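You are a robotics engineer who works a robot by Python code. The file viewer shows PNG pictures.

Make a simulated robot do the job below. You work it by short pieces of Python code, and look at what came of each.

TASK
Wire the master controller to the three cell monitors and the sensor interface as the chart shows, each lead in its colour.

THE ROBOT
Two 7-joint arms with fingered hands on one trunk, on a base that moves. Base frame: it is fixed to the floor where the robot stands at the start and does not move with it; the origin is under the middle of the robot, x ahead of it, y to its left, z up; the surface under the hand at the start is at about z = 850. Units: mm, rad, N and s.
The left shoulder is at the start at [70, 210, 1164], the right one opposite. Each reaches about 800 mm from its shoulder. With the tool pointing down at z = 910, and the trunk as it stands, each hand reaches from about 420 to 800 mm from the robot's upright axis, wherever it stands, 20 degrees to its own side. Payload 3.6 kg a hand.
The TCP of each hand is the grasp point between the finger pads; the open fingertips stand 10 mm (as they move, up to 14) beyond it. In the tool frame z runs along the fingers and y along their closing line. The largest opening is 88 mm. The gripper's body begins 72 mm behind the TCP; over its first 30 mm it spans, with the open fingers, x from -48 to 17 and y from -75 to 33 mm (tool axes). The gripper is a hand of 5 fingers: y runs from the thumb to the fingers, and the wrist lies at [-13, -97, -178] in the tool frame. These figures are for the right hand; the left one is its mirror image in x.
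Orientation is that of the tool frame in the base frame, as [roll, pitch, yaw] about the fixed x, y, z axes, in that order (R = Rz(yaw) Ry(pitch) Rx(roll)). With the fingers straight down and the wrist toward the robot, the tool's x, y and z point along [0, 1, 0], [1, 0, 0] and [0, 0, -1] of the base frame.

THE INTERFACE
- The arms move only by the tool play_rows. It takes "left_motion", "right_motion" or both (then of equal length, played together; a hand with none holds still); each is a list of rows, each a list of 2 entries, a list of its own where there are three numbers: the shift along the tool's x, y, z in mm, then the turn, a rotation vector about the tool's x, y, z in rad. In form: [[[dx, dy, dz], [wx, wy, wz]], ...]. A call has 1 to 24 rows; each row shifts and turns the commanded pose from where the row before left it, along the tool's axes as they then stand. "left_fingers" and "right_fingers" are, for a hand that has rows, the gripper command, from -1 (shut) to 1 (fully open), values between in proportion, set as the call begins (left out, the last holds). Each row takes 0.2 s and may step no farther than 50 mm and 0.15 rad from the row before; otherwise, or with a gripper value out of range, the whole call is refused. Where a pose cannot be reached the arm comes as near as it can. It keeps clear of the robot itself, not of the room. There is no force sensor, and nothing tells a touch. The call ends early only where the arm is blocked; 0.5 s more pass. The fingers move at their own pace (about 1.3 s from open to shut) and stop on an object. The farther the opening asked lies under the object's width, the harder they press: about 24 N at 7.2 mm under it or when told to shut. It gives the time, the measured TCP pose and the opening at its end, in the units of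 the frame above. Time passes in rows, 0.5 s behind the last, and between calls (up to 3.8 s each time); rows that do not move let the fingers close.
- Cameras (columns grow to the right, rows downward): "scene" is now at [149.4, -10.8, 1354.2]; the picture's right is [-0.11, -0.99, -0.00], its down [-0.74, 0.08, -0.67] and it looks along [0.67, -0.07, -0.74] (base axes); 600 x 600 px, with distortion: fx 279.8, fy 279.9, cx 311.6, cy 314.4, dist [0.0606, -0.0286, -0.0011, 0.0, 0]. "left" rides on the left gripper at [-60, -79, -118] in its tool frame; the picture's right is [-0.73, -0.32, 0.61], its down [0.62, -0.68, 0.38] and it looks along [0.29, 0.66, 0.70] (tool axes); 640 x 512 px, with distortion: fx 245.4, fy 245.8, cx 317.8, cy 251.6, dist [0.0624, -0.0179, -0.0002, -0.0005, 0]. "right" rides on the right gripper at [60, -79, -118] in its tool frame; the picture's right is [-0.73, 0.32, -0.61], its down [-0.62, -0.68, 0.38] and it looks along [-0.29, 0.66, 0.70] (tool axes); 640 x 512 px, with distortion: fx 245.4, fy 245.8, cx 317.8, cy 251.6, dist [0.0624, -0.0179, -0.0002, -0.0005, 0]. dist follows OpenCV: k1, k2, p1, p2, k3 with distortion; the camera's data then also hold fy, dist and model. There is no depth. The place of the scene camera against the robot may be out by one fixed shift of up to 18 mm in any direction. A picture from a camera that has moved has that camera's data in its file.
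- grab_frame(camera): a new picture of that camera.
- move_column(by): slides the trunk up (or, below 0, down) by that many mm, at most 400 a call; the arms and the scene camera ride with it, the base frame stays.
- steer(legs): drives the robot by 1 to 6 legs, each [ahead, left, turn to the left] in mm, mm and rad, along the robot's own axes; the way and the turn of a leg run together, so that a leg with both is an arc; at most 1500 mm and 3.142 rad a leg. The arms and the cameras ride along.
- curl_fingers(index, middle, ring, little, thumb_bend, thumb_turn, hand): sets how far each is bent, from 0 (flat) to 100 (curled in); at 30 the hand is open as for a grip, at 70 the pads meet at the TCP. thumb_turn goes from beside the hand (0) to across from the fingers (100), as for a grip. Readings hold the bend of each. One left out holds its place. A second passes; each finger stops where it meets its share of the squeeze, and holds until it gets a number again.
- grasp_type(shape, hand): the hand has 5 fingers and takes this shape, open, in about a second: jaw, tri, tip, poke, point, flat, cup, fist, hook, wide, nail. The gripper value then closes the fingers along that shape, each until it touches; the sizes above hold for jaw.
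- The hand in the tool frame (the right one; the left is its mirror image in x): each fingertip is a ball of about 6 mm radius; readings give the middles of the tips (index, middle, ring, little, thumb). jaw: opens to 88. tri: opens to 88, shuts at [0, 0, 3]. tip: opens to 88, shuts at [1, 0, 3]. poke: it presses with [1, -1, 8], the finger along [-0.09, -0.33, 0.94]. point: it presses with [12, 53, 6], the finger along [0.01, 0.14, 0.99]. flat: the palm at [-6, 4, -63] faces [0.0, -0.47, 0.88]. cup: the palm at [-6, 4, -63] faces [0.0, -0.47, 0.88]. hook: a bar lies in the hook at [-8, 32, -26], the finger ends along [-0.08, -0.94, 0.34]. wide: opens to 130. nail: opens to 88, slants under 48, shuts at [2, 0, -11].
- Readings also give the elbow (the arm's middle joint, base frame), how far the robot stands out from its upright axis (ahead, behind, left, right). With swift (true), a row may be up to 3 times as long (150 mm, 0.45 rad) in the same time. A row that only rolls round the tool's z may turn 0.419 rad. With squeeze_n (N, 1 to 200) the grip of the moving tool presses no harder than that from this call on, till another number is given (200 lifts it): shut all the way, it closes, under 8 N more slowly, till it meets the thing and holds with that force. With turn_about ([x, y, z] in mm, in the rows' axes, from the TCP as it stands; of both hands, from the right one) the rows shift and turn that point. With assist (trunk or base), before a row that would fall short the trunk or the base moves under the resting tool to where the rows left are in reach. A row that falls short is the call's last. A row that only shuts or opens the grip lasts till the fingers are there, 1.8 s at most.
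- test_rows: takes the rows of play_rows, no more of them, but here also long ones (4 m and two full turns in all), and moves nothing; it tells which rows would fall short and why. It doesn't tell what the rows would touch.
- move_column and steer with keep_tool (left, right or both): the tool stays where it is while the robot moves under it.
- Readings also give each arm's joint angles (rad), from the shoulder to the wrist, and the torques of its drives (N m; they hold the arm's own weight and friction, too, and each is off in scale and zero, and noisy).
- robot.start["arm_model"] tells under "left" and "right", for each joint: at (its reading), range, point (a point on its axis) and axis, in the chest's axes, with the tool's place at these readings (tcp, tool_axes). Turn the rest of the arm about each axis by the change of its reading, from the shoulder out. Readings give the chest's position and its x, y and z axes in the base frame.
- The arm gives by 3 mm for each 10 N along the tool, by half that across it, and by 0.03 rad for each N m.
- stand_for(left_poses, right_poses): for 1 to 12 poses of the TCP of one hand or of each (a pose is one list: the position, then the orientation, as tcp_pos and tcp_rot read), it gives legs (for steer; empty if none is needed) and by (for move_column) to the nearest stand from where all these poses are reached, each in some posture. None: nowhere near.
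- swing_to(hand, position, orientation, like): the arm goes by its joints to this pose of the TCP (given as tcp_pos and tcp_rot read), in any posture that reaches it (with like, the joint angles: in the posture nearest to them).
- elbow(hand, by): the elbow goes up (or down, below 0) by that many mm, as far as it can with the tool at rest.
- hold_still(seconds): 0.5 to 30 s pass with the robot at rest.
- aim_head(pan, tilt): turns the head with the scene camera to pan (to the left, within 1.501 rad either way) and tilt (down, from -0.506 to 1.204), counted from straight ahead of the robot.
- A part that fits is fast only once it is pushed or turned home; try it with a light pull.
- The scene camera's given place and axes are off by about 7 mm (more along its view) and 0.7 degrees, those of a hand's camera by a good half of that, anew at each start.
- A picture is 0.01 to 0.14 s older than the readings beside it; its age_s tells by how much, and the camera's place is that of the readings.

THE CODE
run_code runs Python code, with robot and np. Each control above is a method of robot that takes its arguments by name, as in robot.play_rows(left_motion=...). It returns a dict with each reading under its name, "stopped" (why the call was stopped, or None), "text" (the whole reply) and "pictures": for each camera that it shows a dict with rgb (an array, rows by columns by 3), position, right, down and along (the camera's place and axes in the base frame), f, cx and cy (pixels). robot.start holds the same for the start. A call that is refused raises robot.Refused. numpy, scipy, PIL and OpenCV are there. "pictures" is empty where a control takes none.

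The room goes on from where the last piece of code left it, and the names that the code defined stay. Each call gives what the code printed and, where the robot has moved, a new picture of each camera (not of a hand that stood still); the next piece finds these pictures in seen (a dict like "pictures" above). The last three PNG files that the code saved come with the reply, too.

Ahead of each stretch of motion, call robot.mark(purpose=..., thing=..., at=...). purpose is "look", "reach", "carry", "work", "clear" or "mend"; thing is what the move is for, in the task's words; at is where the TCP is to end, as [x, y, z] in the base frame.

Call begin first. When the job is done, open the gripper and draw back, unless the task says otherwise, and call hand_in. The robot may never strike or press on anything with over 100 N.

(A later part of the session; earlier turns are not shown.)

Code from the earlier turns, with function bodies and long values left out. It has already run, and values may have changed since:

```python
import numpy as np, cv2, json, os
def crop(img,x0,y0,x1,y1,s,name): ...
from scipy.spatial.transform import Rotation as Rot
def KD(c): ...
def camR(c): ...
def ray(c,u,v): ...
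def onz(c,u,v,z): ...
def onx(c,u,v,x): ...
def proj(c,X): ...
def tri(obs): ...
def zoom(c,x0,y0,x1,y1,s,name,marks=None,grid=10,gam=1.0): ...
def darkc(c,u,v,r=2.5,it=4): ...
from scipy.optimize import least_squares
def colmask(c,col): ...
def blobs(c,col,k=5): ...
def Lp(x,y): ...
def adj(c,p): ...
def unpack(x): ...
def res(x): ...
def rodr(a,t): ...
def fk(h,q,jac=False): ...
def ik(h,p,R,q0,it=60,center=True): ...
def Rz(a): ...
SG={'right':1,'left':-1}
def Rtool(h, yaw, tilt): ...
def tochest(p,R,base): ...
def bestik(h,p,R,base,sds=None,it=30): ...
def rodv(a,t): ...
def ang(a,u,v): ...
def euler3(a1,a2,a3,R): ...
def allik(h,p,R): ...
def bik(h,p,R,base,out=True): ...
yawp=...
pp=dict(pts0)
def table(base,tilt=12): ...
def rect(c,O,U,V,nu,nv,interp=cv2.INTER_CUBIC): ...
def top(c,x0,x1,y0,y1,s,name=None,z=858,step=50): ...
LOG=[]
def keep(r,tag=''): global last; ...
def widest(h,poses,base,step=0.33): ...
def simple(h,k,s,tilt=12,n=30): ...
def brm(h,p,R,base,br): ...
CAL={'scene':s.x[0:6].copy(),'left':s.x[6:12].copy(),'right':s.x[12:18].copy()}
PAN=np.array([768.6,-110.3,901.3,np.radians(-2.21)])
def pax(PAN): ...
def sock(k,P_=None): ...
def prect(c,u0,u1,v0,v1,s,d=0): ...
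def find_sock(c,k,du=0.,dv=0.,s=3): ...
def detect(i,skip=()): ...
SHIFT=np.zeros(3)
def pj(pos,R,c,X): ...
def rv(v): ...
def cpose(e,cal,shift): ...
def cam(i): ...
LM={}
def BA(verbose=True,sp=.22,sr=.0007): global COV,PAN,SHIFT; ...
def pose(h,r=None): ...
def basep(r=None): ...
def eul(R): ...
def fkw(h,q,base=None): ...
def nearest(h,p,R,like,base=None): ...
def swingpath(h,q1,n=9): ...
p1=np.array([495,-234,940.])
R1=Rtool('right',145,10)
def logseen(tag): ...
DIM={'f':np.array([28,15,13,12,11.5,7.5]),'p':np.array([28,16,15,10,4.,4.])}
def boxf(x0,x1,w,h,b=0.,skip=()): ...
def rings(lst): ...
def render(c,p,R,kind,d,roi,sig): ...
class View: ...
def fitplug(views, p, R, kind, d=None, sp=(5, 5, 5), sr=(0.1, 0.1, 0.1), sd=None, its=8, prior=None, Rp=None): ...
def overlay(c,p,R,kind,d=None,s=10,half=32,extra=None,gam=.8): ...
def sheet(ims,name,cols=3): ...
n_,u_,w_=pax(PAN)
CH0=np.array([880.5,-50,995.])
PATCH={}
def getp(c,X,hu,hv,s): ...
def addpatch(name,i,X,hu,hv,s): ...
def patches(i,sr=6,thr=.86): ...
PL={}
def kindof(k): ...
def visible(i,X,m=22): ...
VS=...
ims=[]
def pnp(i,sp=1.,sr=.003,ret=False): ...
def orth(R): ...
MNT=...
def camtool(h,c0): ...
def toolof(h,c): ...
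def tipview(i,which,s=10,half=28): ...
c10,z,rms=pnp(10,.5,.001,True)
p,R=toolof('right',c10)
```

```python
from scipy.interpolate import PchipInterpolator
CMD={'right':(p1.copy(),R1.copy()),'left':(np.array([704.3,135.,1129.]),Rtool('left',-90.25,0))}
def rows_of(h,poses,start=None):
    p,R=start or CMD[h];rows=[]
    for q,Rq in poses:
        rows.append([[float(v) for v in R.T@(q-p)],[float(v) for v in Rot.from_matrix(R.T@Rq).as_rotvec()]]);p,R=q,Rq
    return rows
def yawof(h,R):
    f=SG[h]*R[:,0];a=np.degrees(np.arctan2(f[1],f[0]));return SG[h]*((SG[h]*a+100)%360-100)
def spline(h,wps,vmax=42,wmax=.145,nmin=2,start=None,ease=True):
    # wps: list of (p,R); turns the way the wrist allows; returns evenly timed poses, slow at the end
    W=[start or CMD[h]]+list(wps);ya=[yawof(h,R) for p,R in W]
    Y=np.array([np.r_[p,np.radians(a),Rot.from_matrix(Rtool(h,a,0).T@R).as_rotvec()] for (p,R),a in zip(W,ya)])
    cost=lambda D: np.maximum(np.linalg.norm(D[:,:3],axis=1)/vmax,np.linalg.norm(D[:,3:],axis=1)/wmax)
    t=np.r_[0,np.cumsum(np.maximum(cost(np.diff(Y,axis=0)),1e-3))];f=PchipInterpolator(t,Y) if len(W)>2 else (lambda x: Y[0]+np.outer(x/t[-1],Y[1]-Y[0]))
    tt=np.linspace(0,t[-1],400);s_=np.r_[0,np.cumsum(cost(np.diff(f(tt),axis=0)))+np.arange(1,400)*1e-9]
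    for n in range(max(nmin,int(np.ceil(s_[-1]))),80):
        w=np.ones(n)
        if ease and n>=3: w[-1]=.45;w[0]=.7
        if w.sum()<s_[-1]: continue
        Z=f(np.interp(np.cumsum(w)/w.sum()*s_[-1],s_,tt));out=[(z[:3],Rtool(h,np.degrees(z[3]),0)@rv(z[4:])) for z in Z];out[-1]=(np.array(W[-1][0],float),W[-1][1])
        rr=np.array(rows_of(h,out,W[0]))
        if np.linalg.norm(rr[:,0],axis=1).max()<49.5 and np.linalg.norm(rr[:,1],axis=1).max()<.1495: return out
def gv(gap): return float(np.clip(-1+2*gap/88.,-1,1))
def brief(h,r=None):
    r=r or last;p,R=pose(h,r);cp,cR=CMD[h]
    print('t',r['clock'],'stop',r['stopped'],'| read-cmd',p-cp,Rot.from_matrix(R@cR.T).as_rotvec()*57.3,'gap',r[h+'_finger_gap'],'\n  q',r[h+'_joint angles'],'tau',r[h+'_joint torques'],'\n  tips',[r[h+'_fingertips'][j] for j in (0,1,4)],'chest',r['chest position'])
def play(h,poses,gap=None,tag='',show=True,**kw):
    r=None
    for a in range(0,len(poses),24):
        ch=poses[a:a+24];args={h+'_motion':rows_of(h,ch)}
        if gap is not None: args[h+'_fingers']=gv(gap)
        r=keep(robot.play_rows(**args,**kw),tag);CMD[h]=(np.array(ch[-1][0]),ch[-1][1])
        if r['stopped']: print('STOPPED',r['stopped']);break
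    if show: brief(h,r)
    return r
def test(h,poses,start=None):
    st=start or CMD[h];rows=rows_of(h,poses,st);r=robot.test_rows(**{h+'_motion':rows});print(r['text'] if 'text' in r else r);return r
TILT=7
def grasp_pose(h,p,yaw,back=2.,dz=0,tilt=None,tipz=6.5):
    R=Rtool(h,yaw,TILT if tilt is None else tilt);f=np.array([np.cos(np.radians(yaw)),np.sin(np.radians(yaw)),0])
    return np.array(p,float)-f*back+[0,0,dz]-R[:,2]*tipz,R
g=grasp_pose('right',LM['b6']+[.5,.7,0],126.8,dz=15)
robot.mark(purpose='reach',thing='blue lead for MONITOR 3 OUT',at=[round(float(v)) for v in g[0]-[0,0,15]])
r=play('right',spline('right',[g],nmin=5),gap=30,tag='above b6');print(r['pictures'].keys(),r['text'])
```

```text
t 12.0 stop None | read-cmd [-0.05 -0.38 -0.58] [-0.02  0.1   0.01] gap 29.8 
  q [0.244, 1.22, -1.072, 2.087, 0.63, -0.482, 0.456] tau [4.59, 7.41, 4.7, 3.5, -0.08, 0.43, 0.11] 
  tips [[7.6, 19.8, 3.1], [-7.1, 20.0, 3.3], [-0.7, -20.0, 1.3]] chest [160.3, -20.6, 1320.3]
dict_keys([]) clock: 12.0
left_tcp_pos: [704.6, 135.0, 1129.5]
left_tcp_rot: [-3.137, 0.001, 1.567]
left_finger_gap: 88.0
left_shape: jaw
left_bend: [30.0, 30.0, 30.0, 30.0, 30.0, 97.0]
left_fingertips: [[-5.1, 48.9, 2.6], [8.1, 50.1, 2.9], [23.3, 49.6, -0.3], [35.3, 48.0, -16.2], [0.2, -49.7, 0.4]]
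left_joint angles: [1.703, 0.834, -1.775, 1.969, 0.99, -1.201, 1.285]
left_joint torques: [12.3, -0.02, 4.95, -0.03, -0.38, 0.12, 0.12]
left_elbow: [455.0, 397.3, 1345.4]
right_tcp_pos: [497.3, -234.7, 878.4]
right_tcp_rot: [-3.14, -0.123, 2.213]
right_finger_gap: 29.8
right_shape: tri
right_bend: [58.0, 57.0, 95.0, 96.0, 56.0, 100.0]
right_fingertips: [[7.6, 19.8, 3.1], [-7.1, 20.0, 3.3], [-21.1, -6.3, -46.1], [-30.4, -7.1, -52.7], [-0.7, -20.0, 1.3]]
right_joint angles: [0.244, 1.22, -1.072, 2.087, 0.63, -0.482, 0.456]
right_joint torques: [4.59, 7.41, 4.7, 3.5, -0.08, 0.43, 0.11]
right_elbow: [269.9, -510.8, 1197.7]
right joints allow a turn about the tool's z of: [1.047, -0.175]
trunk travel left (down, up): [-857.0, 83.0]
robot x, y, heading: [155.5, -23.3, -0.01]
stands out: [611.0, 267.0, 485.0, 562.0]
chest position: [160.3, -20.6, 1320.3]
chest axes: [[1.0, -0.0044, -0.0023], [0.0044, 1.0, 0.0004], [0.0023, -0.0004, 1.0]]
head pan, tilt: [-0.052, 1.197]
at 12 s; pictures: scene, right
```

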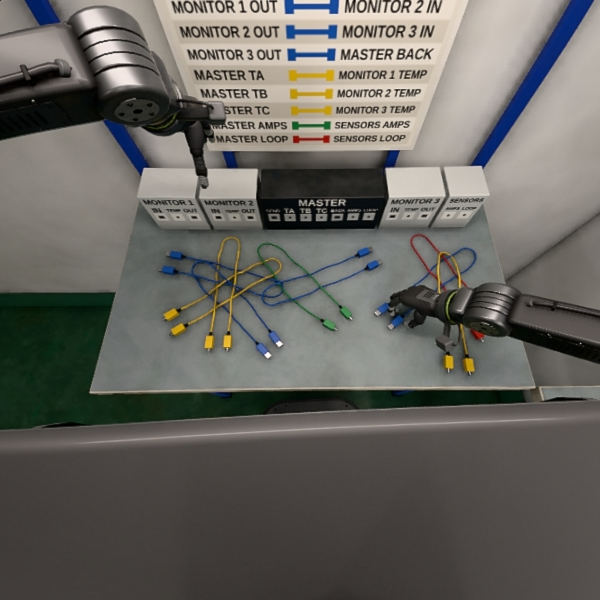

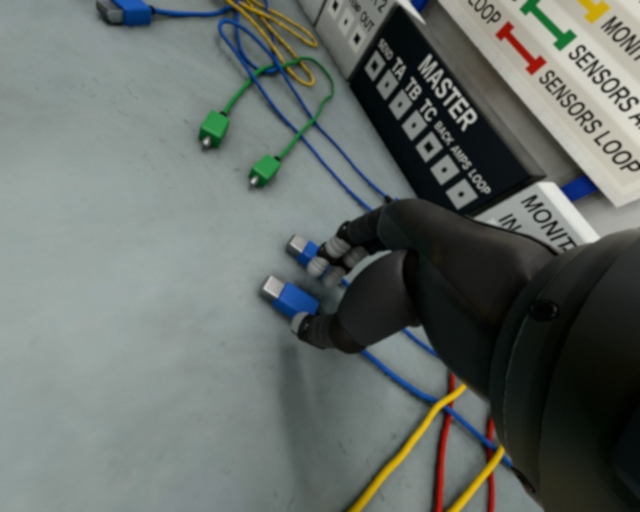

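```python
def snap(camn,tag='',lm=True):
    r=robot.grab_frame(camera=camn);c=r['pictures'][camn]
    LOG.append(dict(cam=camn,c=c,tag=tag,r={k:v for k,v in {**last,**r}.items() if k not in('pictures','text')},cmd={h:(CMD[h][0].copy(),CMD[h][1].copy()) for h in CMD}));i=len(LOG)-1
    if lm: detect(i);patches(i)
    return i
def lmplug(i,k,mask=None):
    p,R=LM[k],PL[k][1];kind=kindof(k);v=View(cam(i),LOG[i]['cam'],p,R,kind,DIM[kind],pad=9,mask=mask)
    dv=(p-v.c['position']);dv/=np.linalg.norm(dv);e1=np.cross(dv,[1,0,0]);e1/=np.linalg.norm(e1)
    p2,_,_,_=fitplug([v],p,R,kind,sp=(5,5,1e-4),sr=(1e-5,)*3,Rp=np.array([e1,np.cross(dv,e1),dv]).T,its=7);LOG[i].setdefault('lm',{})[k]=proj(v.c,p2)[0];return p2-p,round(v.err,1)
i=snap('right','above b6');print(i,list(LOG[i]['det']),list(LOG[i]['lm']))
for k in ('b6','g1','g2'): print(k,lmplug(i,k))
BA()
c,z,rms=pnp(i,.5,.001,True);print('pnp',z*[1,1,1,1e3,1e3,1e3],rms)
p,R=toolof('right',c);print('tool',p,'cmd',CMD['right'][0],Rot.from_matrix(R@CMD['right'][1].T).as_rotvec()*57.3,'b6',LM['b6'],'in tool',R.T@(LM['b6']-p))
sheet([overlay(c,LM['b6'],PL['b6'][1],'f',s=8,half=45,gam=.6),tipview(i,4,s=8,half=45)],'a.png')
n_,u_,w_=pax(PAN);YW=np.degrees(PAN[3])
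wp=[(np.array([500,-237,915.]),Rtool('right',122,TILT)),(np.array([600,-290,935.]),Rtool('right',55,TILT)),(sock('M3OUT')-n_*90+[0,0,12],Rtool('right',YW,TILT))]
ps=spline('right',wp);print(len(ps))
r=test('right',ps[1::2]+[ps[-1],(sock('M3OUT')-n_*50+[0,0,3],Rtool('right',YW,TILT)),(sock('M3OUT')-n_*13+[0,0,3],Rtool('right',YW,TILT))]);print(r.keys())
```

```text
12 ['M2T', 'M2OUT', 'SEND', 'TA', 'TB', 'TC', 'BACK', 'AMPS', 'LOOP'] ['c02', 'c03', 'c04', 'c13', 'ma', 'mb']
b6 (array([0.71, 0.48, 0.49]), 7.9)
g1 (array([ 1.  , -0.23,  0.6 ]), 5.1)
g2 (array([ 1.19, -0.13,  0.58]), 5.0)
PAN [ 768.69 -111.29  901.06] -2.342 sd [0.54 0.64 1.72] shift [ 8.64  4.51 -1.28]
  scene [-1.28 -0.21 -1.72 -4.24  2.52 -5.2 ] sd [4.34 1.65 2.27 1.62 1.08 1.4 ]
  left [ 2.01 -0.43  4.36  1.32 -2.56  4.91] sd [1.29 1.04 1.09 1.49 1.21 1.11]
  right [ 0.79  0.29 -6.33  1.27  3.48  0.88] sd [1.08 1.04 1.08 0.9  1.   1.01]
  rms s0:0.13/0.3 r1:0.26/1.8 l2:0.08/1.0 s3:0.09/0.2 s6:0.10/0.1 r7:0.34/2.1 l8:0.14/1.1 r10:0.27/1.1 r12:0.45/1.6
pnp [-0.47 -0.04 -0.21 -0.36  0.45  0.71] 0.08263228298292583
tool [ 496.68 -235.05  878.73] cmd [ 497.35 -234.32  878.98] [-0.01  0.17 -0.05] b6 [ 495.4  -232.48  858.02] in tool [ 0.24  0.56 20.9 ]
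17
every row is in reach
right fingertips at the last pose, as now bent (base frame): [[753.0, -351.0, 902.0], [739.0, -350.0, 900.0], [720.0, -323.0, 947.0], [711.0, -322.0, 952.0], [748.0, -310.0, 902.0]]
dict_keys(['stopped', 'text', 'every row is in reach', 'right fingertips at the last pose, as now bent (base frame)', 'pictures'])
at 12 s; pictures: scene, a.png
```

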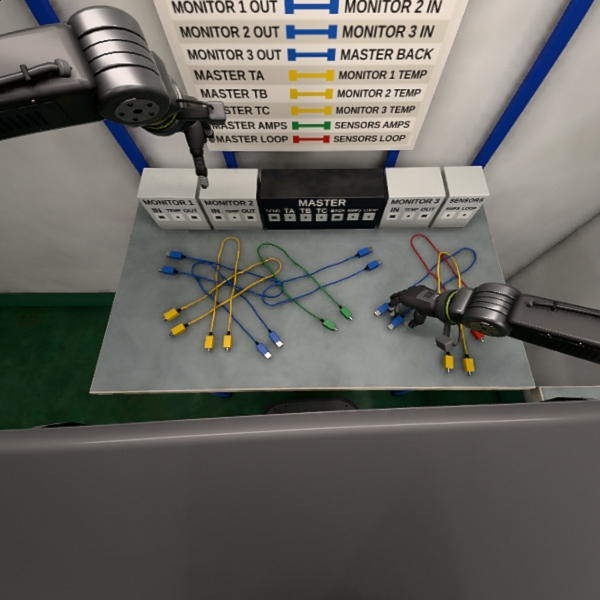

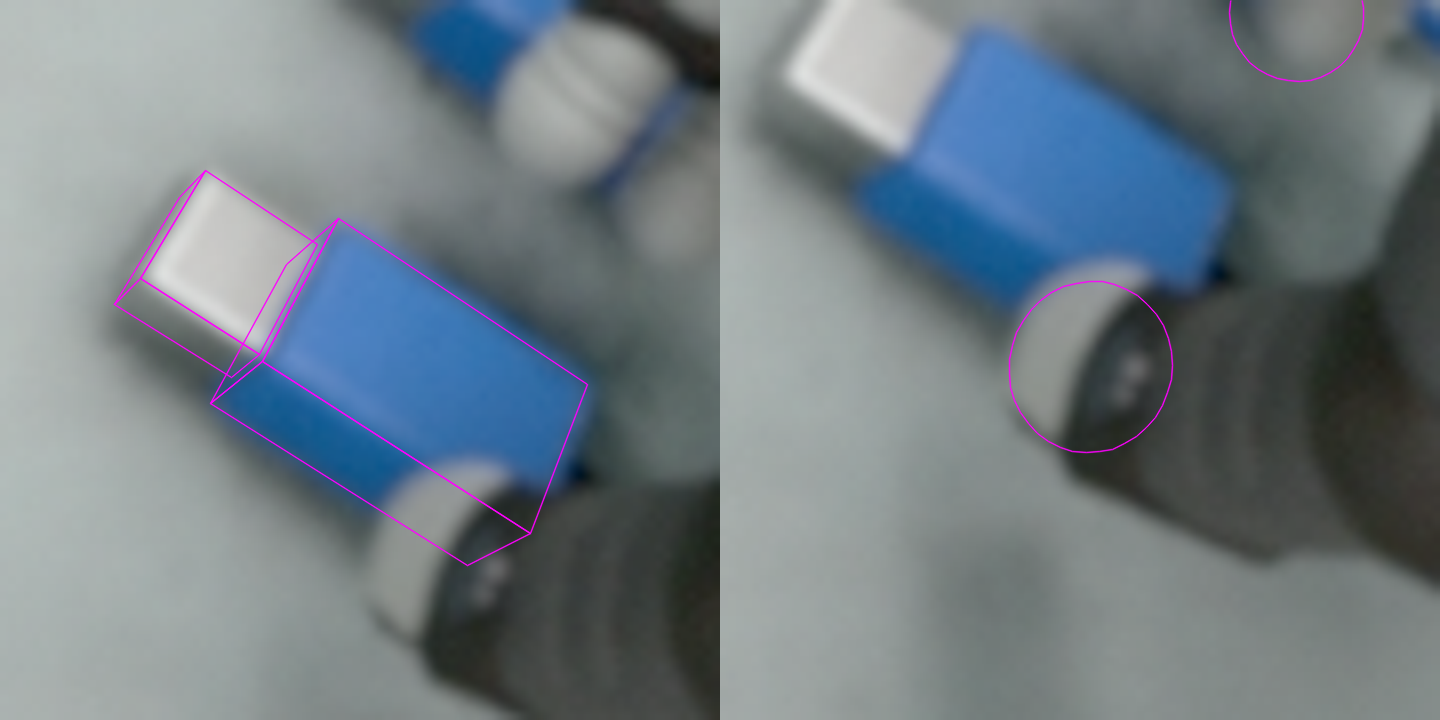

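```python
off=CMD['right'][0]-p
g=grasp_pose('right',LM['b6']+off,126.8,back=2,tipz=4.0)
r=play('right',spline('right',[g],nmin=3),tag='down b6')
i0=snap('right','down b6')
r=play('right',[CMD['right']],gap=0,tag='close b6')
i=snap('right','closed b6')
ims=[]
for j in (i0,i):
    for k in ('g1','g2'): lmplug(j,k)
    c,z,rms=pnp(j,.5,.001,True);p,R=toolof('right',c);print('tool-cmd',p-CMD['right'][0],Rot.from_matrix(R@CMD['right'][1].T).as_rotvec()*57.3,rms)
    ims.append(overlay(c,LM['b6'],PL['b6'][1],'f',s=8,half=45,gam=.6))
sheet(ims,'a.png')
```

```text
t 13.1 stop None | read-cmd [0.34 0.45 2.36] [ 0.19 -0.18  0.08] gap 31.4 
  q [0.23, 1.187, -1.077, 2.04, 0.611, -0.454, 0.445] tau [2.64, 6.87, 2.63, 1.89, 0.03, -0.15, 0.09] 
  tips [[6.9, 20.9, 2.5], [-6.5, 21.0, 3.2], [0.3, -20.9, 3.2]] chest [159.2, -21.2, 1320.0]
t 14.6 stop None | read-cmd [ 0.54 -0.05 -0.04] [-0.02  0.1   0.01] gap 13.2 
  q [0.234, 1.183, -1.082, 2.035, 0.618, -0.457, 0.438] tau [5.38, 7.57, 4.2, 3.22, -0.02, 0.29, 0.05] 
  tips [[7.2, 10.5, 2.6], [-8.0, 9.6, 3.5], [1.3, -13.3, 2.0]] chest [159.2, -21.6, 1319.9]
tool-cmd [-0.4  -0.26  2.46] [ 0.14 -0.17 -0.1 ] 0.07422881029167645
tool-cmd [-0.22 -0.29  0.18] [ 0.    0.13 -0.04] 0.08215447429426388
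at 15 s; pictures: scene, right, a.png
```

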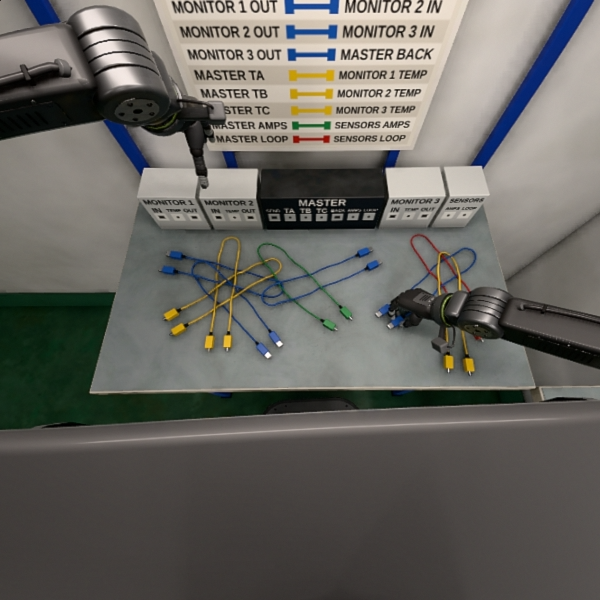

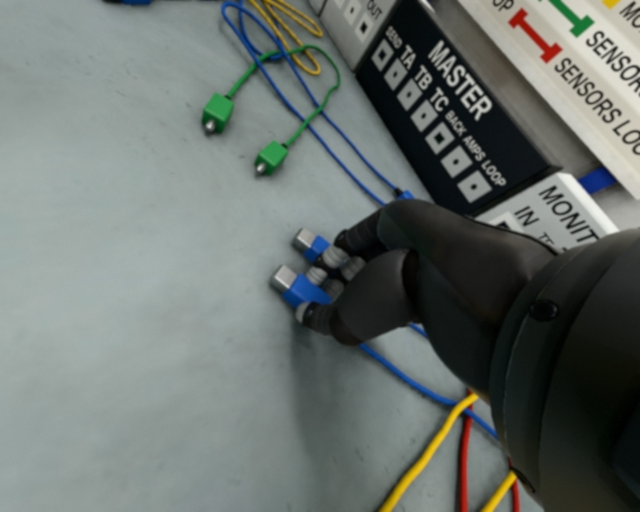

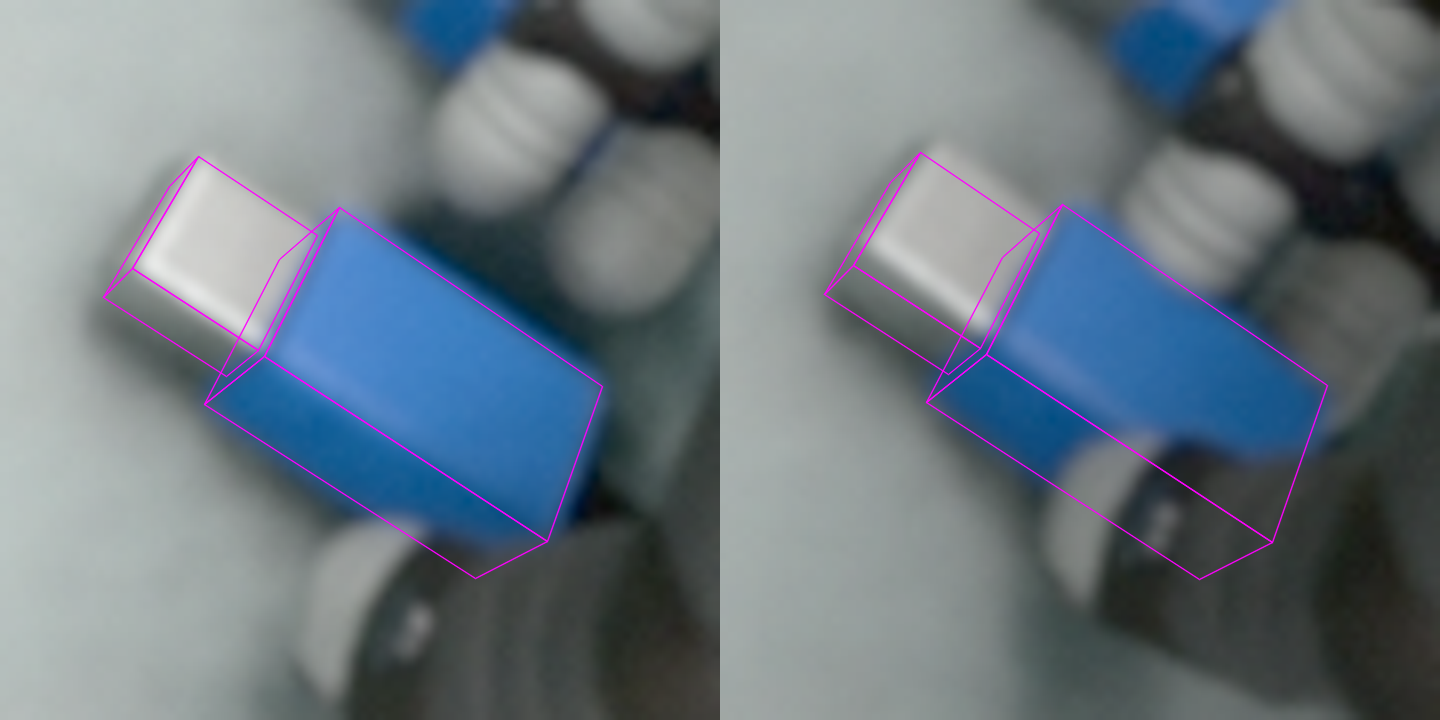

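```python
n_,u_,w_=pax(PAN);YW=np.degrees(PAN[3])
p0=CMD['right'][0]
so=sock('M3OUT')-n_*100+[0,0,5]
wp=[(p0+[2,-2,30],Rtool('right',125,TILT)),(np.array([525,-255,920.]),Rtool('right',100,TILT)),(np.array([600,-305,922.]),Rtool('right',40,TILT)),(so,Rtool('right',YW,TILT))]
ps=spline('right',wp);print(len(ps))
robot.mark(purpose='carry',thing='blue lead to MONITOR 3 OUT',at=[round(float(v)) for v in sock('M3OUT')-n_*15])
r=play('right',ps,tag='so M3OUT')
i=snap('right','so M3OUT');print(i,list(LOG[i]['det']),list(LOG[i]['lm']))
zoom(LOG[i]['c'],100,120,400,400,4,'a.png',gam=.7)
```

```text
17
t 19.2 stop None | read-cmd [-0.48  2.42 -1.16] [ 0.09  0.01 -0.11] gap 6.7 
  q [1.44, 0.639, -2.194, 1.552, 1.038, -1.414, 2.82] tau [13.03, 0.6, 4.86, -0.31, -0.32, -0.34, 0.06] 
  tips [[8.1, 6.3, 1.9], [-8.5, 5.2, 0.9], [-7.8, -5.1, -1.0]] chest [159.8, -20.9, 1323.7]
15 ['M3T', 'M3OUT', 'SAMPS', 'SLOOP'] ['sa', 'sb']
at 19 s; pictures: scene, right, a.png
```

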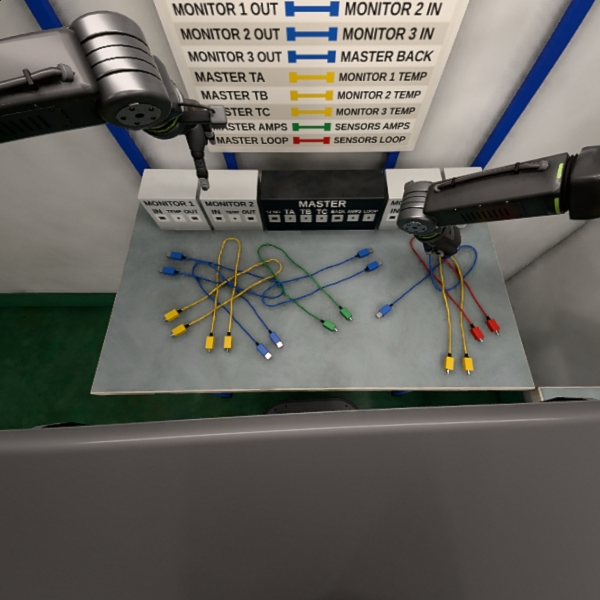

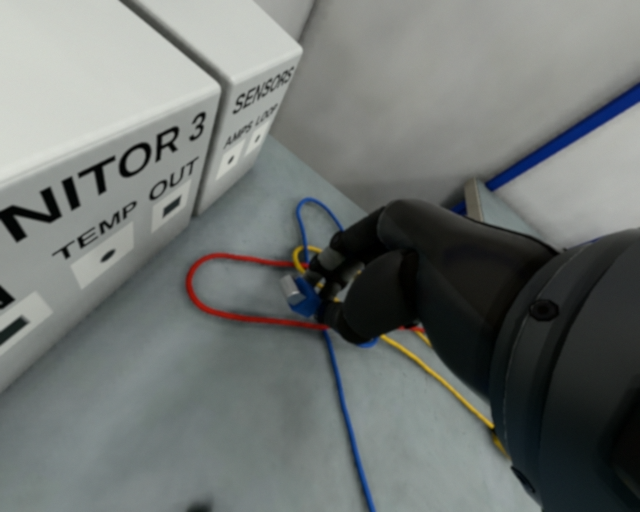

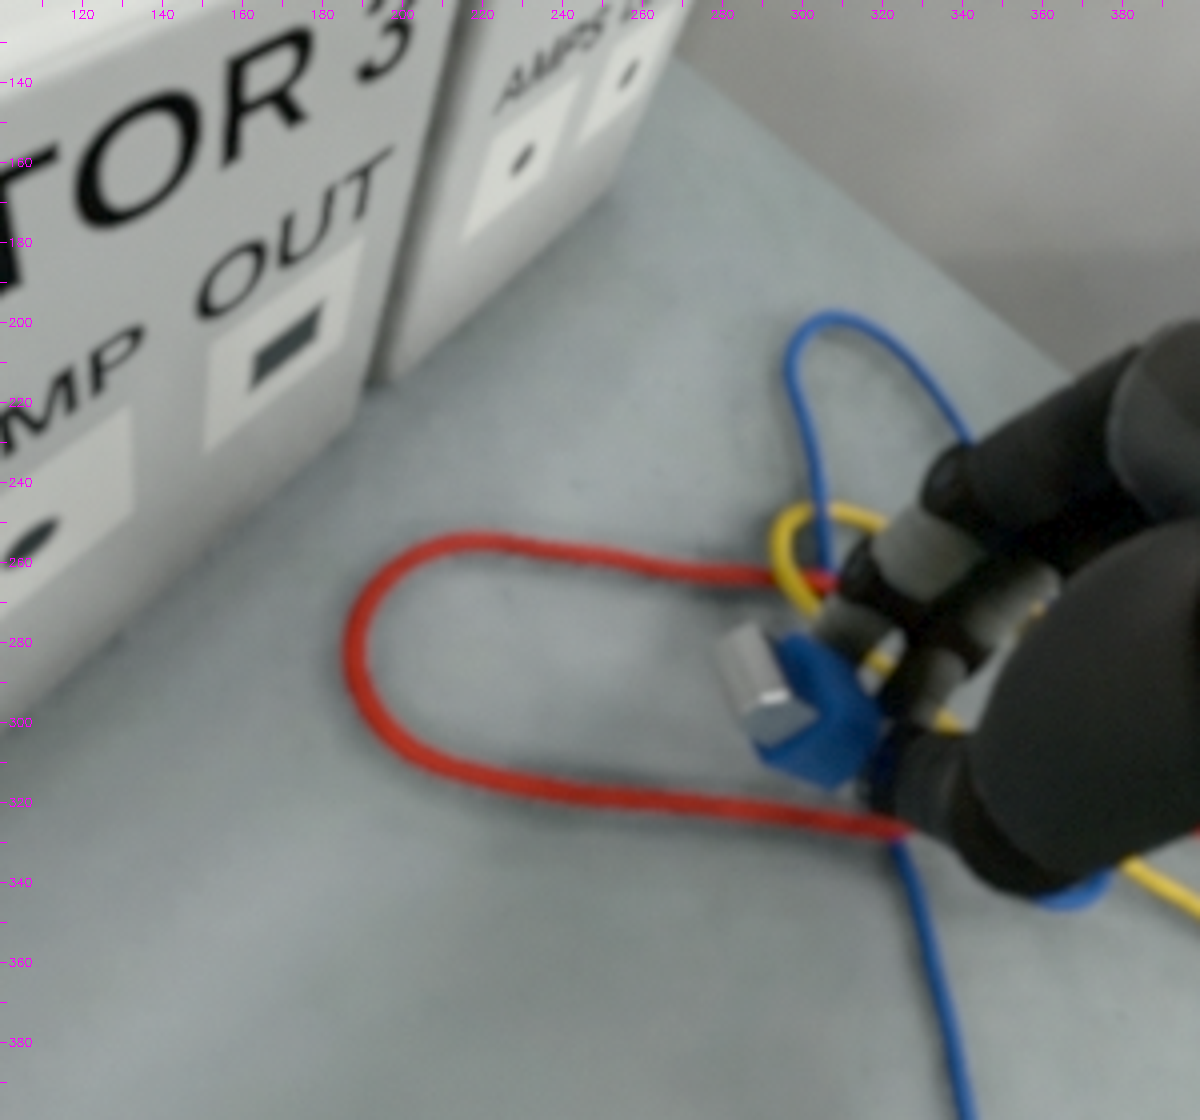

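```python
ct=camtool('right',LOG[i]['c'])
best=[]
F0=np.array([[1,0,0],[0,-1,0],[0,0,-1.]])  # plug axes in tool frame when level (right hand)
uvc=(303,298);o,d=ray(ct,*uvc)
for roll in (-60,-30,30,60):
  for pitch in (-25,-50):
    for yaw in (0,25):
        R=F0@Rot.from_euler('xyz',[roll,pitch,yaw],degrees=True).as_matrix();p=o+d*158-R[:,0]*3
        v=View(ct,'right',p,R,'f',DIM['f'],pad=9)
        p,R,_,sd=fitplug([v],p,R,'f',sp=(4,4,4),sr=(.4,.4,.4),its=8)
        cov=(v.M[:6].sum(0)*colmask(ct,'b')[v.roi[1]:v.roi[3],v.roi[0]:v.roi[2]]).sum()/v.M[:6].sum()
        best.append((v.err,p,R,cov))
best.sort(key=lambda b:b[0]-5*b[3])
for e,p,R,cov in best[:6]: print(round(e,2),round(cov,2),p,Rot.from_matrix(F0.T@R).as_euler('xyz',degrees=True))
sheet([overlay(ct,b[1],b[2],'f',s=7,half=36,gam=.6) for b in best[:3]]+[zoom(seen['scene'],395,195,467,267,7,None,gam=.6),zoom(LOG[i]['c'],270,250,396,376,4,None,gam=.45),zoom(LOG[i-1]['c'],260,230,386,356,4,None,gam=.45)],'a.png')
```

```text
5.7 0.6 [ 6.65 -6.15  0.49] [ 22.03 -32.11  31.57]
5.89 0.62 [ 6.04 -4.46  2.92] [ 22.85 -33.48  33.16]
6.91 0.67 [ 2.26 -2.33  7.46] [-46.92 -34.58  31.9 ]
6.89 0.65 [1.43 0.26 9.55] [ 16.37 -35.19  21.68]
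6.96 0.65 [ 1.29 -1.42  8.66] [-51.67 -32.74  29.71]
7.61 0.7 [-0.01  0.07 10.46] [-13.67 -46.89  25.44]
at 19 s; pictures: a.png
```

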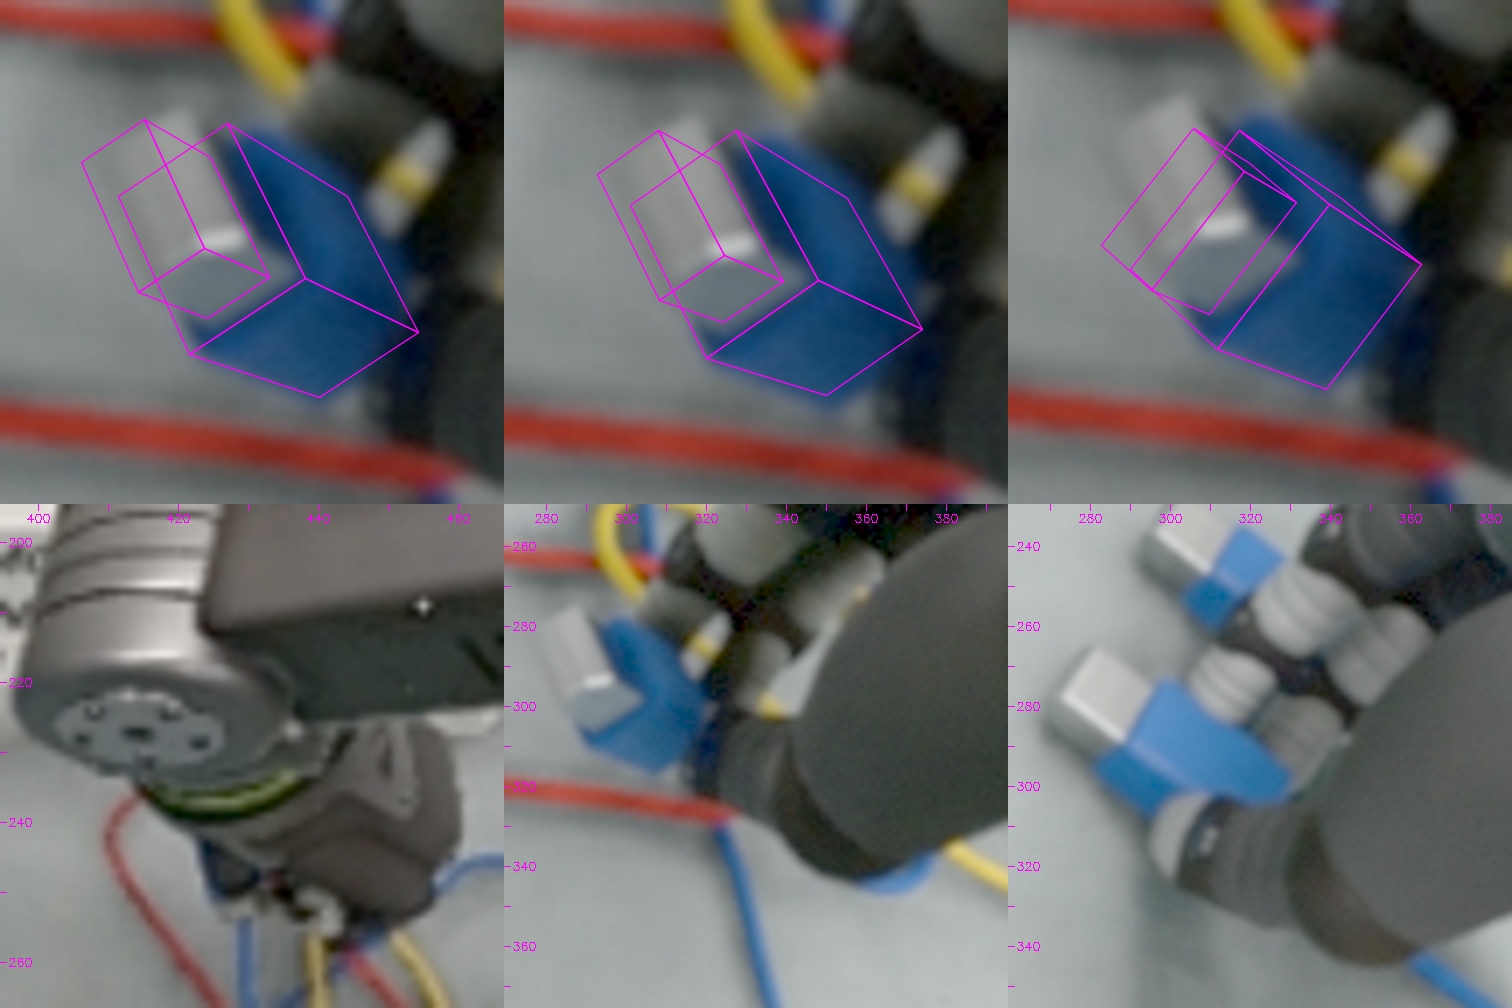

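```python
def polymask(c,polys):
    m=np.ones(c['rgb'].shape[:2],np.uint8)
    for P_ in polys: cv2.fillPoly(m,[np.round(np.array(P_)*4).astype(np.int32)],0,8,2)
    return m
def tipmask(ct,T,rt=7.5,rf=6.0):
    m=np.ones(ct['rgb'].shape[:2],np.uint8);T=np.array(T,float);h=np.sign(ct['position'][0])
    def ball(t,r_):
        d=t-ct['position'];d/=np.linalg.norm(d);e1=np.cross(d,[1,0,0]);e1/=np.linalg.norm(e1);e2=np.cross(d,e1);th=np.linspace(0,6.283,24)[:,None]
        return proj(ct,t+r_*(e1*np.cos(th)+e2*np.sin(th)))
    for pts in (np.vstack([ball(T[4],rt),ball(T[4]+[-3*h,-12,-24],rt+3.5)]),np.vstack([ball(T[0],rf),ball(T[0]+[0,10,-14],rf+1)]),np.vstack([ball(T[1],rf),ball(T[1]+[0,10,-14],rf+1)])):
        cv2.fillConvexPoly(m,cv2.convexHull(np.round(pts*4).astype(np.int32)),0,8,2)
    return m
ims=[]
for j in (13,14):
    e=LOG[j];ct=camtool('right',e['c']);T=np.array(e['r']['right_fingertips']);c,z,rms=pnp(j,.5,.001,True);pt,Rt=toolof('right',c)
    p=Rt.T@(LM['b6']-pt);R=Rt.T@PL['b6'][1];m=tipmask(ct,T);print('table pose in tool',p,Rot.from_matrix(F0.T@R).as_euler('xyz',degrees=True))
    v=View(ct,'right',p,R,'f',DIM['f'],mask=m,pad=9)
    p,R,_,sd=fitplug([v],p,R,'f',sp=(2,2,.7),sr=(.2,.1,.1),its=10)
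    print(j,p,Rot.from_matrix(F0.T@R).as_euler('xyz',degrees=True),sd,v.err);print('  tips in plug frame',(T[[0,1,4]]-p)@R)
    cc=dict(ct);cc['rgb']=(ct['rgb']*(0.75+.25*m[...,None])).astype(np.uint8);ims.append(overlay(cc,p,R,'f',s=10,half=36,gam=.6))
sheet(ims,'a.png')
```

```text
table pose in tool [ 1.45 -0.53  6.91] [0.24 7.01 0.13]
13 [ 2.19 -0.7   6.21] [-2.69  5.19  1.76] [0.18 0.3  0.45 0.01 0.01 0.01] 7.508062894847972
  tips in plug frame [[  3.69 -21.9    3.03]
 [ -9.59 -21.5    1.14]
 [ -1.53  20.09   3.83]]
table pose in tool [ 1.85 -0.61  4.67] [-0.09  7.08  0.08]
14 [ 2.3  -0.78  4.17] [-3.06  4.43 -2.32] [0.17 0.28 0.45 0.01 0.01 0.01] 5.422834975183795
  tips in plug frame [[  5.21 -11.17   1.38]
 [ -9.9  -10.77  -0.67]
 [ -1.67  12.34   2.7 ]]
at 19 s; pictures: a.png
```

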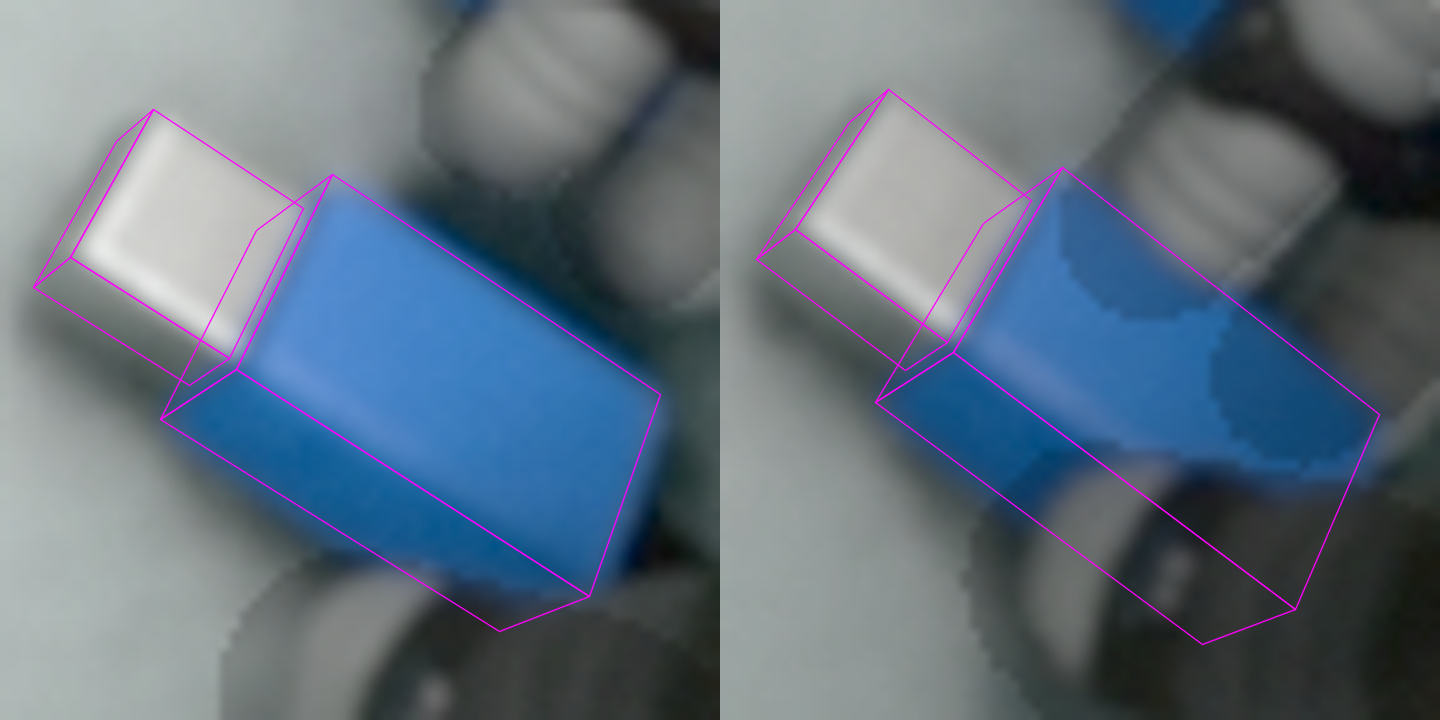

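```python
js=snap('scene','set down');jl=snap('left','set down')
sheet([top(cam(js),380,780,-520,-100,1.8),top(cam(15),380,780,-520,-100,1.8)],'a.png')
```

```text
at 19 s; pictures: a.png
```

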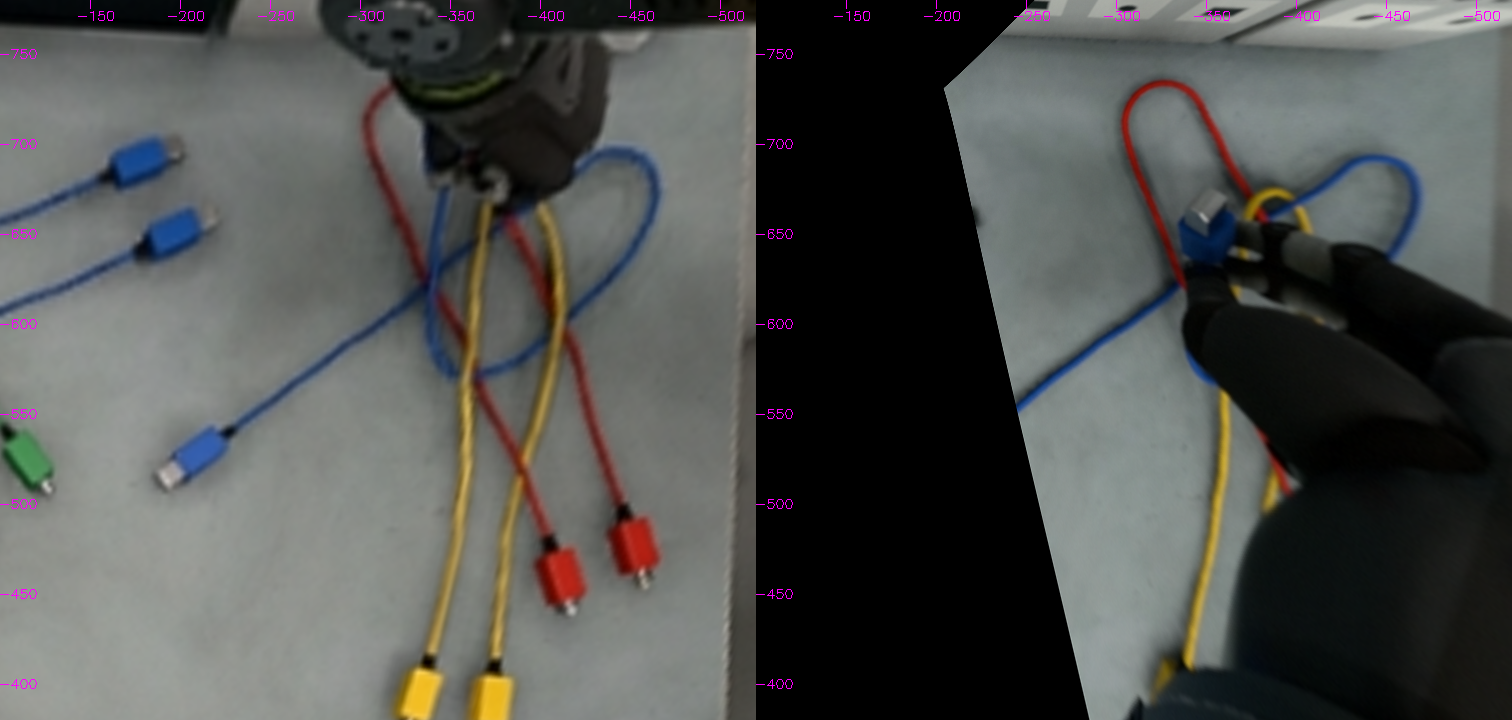

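```python
tgt=(np.array([668,-268,867.]),Rtool('right',32,TILT))
ps=spline('right',[(np.array([664,-285,895.]),Rtool('right',24,TILT)),tgt],vmax=22)
robot.mark(purpose='mend',thing='blue plug that turned in the pinch',at=[668,-268,867])
rr=test('right',ps)
if 'every row is in reach' in rr['text']:
    r=play('right',ps,tag='setdown');i1=snap('right','setdown')
    r=play('right',[CMD['right']]*2,gap=34,tag='open');i2=snap('right','opened')
    sheet([zoom(LOG[j]['c'],250,230,390,370,5,None,gam=.6) for j in (i1,i2)],'a.png')
```

```text
every row is in reach
right fingertips at the last pose, as now bent (base frame): [[679.0, -269.0, 865.0], [664.0, -276.0, 865.0], [642.0, -279.0, 919.0], [633.0, -284.0, 922.0], [658.0, -268.0, 867.0]]
t 21.2 stop None | read-cmd [-1.7 -0.1 -0.1] [ 0.13  0.29 -0.05] gap 2.7 
  q [1.358, 0.604, -2.225, 1.625, 0.665, -1.227, 2.581] tau [11.94, 1.69, 4.74, 0.78, -0.38, -0.25, 0.1] 
  tips [[4.2, -3.4, -0.8], [-7.9, 5.0, 3.0], [-6.3, 1.7, -2.1]] chest [160.9, -19.6, 1320.5]
t 22.3 stop None | read-cmd [-1.6  0.   0.2] [ 0.19  0.2  -0.05] gap 34.1 
  q [1.358, 0.604, -2.225, 1.627, 0.665, -1.227, 2.581] tau [12.35, 1.01, 4.62, 0.62, -0.27, -0.34, 0.03] 
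  tips [[8.4, 22.9, 2.7], [-8.1, 23.0, 3.0], [-0.1, -22.7, 2.2]] chest [160.8, -19.6, 1320.5]
at 22 s; pictures: scene, right, a.png
```

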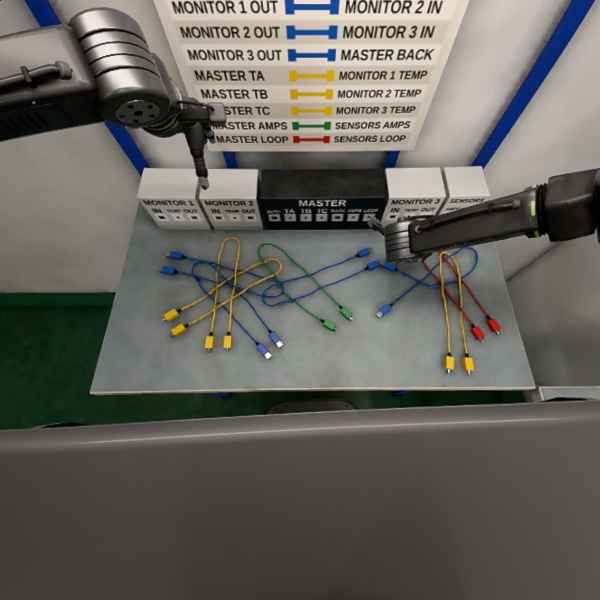

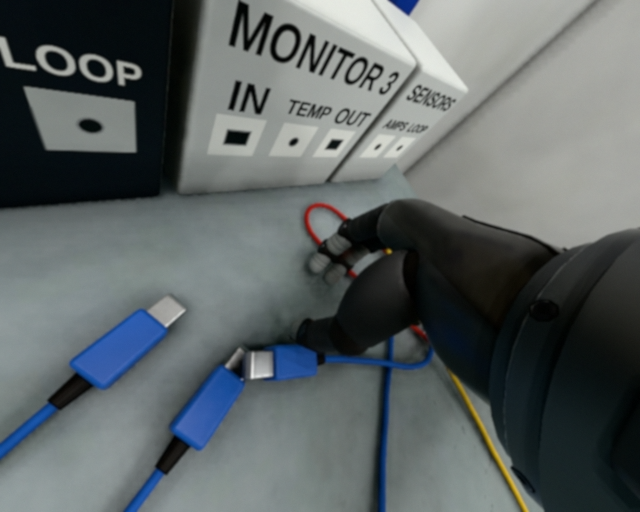

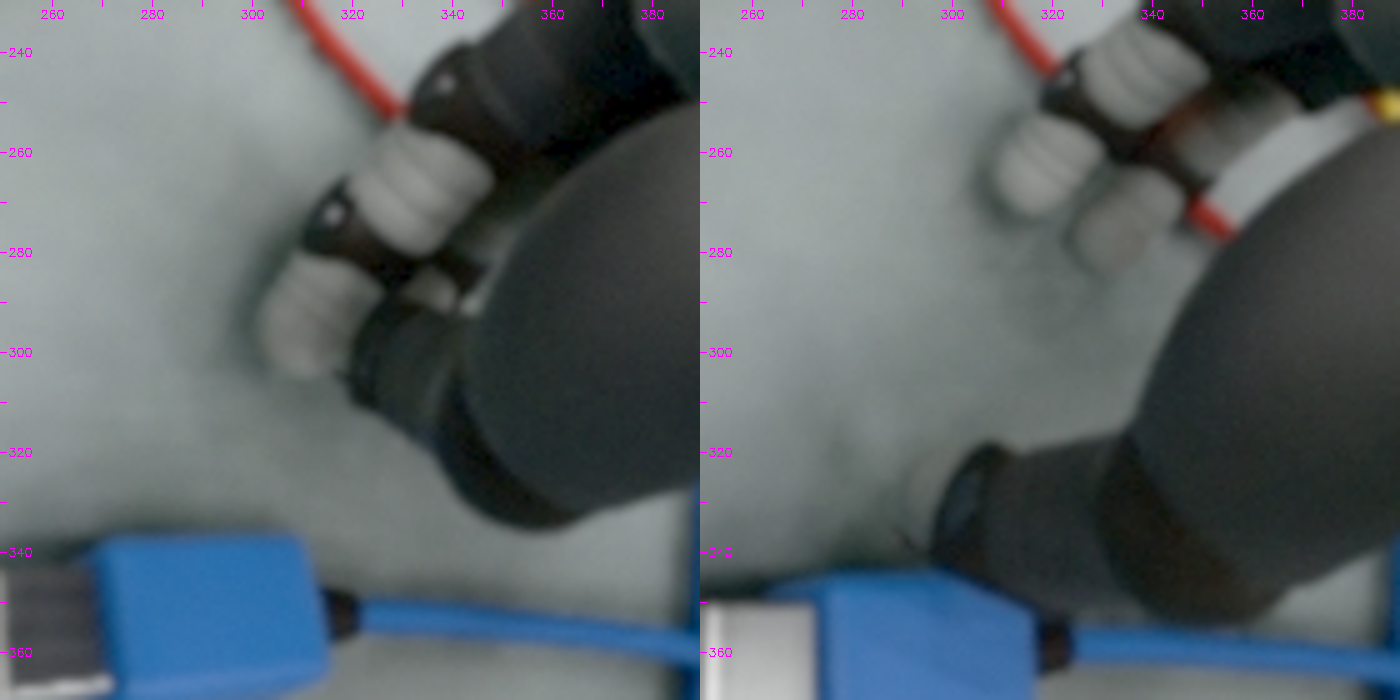

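```python
for j in (15,i1,i2): print(j,list(LOG[j]['det']),list(LOG[j]['lm']))
print(lmplug(i2,'b1'))
BA()
c,z,rms=pnp(i2,.5,.001,True);p,R=toolof('right',c);print('tool-cmd',p-CMD['right'][0],Rot.from_matrix(R@CMD['right'][1].T).as_rotvec()*57.3,rms)
sheet([zoom(LOG[j]['c'],160,310,360,460,5,None,gam=.6) for j in (i1,i2)],'a.png',1)
jl=snap('left','b6 down');zoom(LOG[jl]['c'],440,60,640,260,4,'b.png')
top(c,560,760,-340,-140,5,'c.png',z=863,step=20)
```

```text
15 ['M3T', 'M3OUT', 'SAMPS', 'SLOOP'] ['sa', 'sb']
18 ['LOOP', 'M3IN', 'M3T', 'M3OUT', 'SAMPS', 'SLOOP'] ['sa', 'sb']
19 ['LOOP', 'M3IN', 'M3T', 'M3OUT', 'SAMPS', 'SLOOP'] ['sa', 'sb']
(array([-0.91, -0.48, -0.17]), 5.3)
PAN [ 768.46 -111.13  898.79] -2.43 sd [0.28 0.25 1.21] shift [ 8.77  5.37 -3.18]
  scene [-1.46  0.01 -1.63 -4.46  3.26 -3.84] sd [4.33 1.59 2.21 1.45 0.93 1.21]
  left [ 2.65  0.58  5.94  1.47 -1.74  6.77] sd [0.83 0.7  0.91 1.27 1.09 0.95]
  right [-1.41  0.93 -4.97 -0.48  3.5   2.38] sd [0.64 0.59 0.88 0.71 0.62 0.83]
  rms l2:0.15/1.5 s3:0.12/0.3 s6:0.08/0.1 r7:0.52/2.3 l8:0.34/2.2 r10:0.74/3.0 r12:0.27/1.3 r13:0.83/3.0 r14:0.47/1.5 r15:0.30/1.4 s16:0.07/0.3 l17:0.35/2.1 r18:0.23/1.1 r19:0.18/1.1
tool-cmd [-1.02 -0.13  0.23] [ 0.19  0.22 -0.04] 0.05475087027307083
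at 26 s; pictures: a.png, b.png, c.png
```

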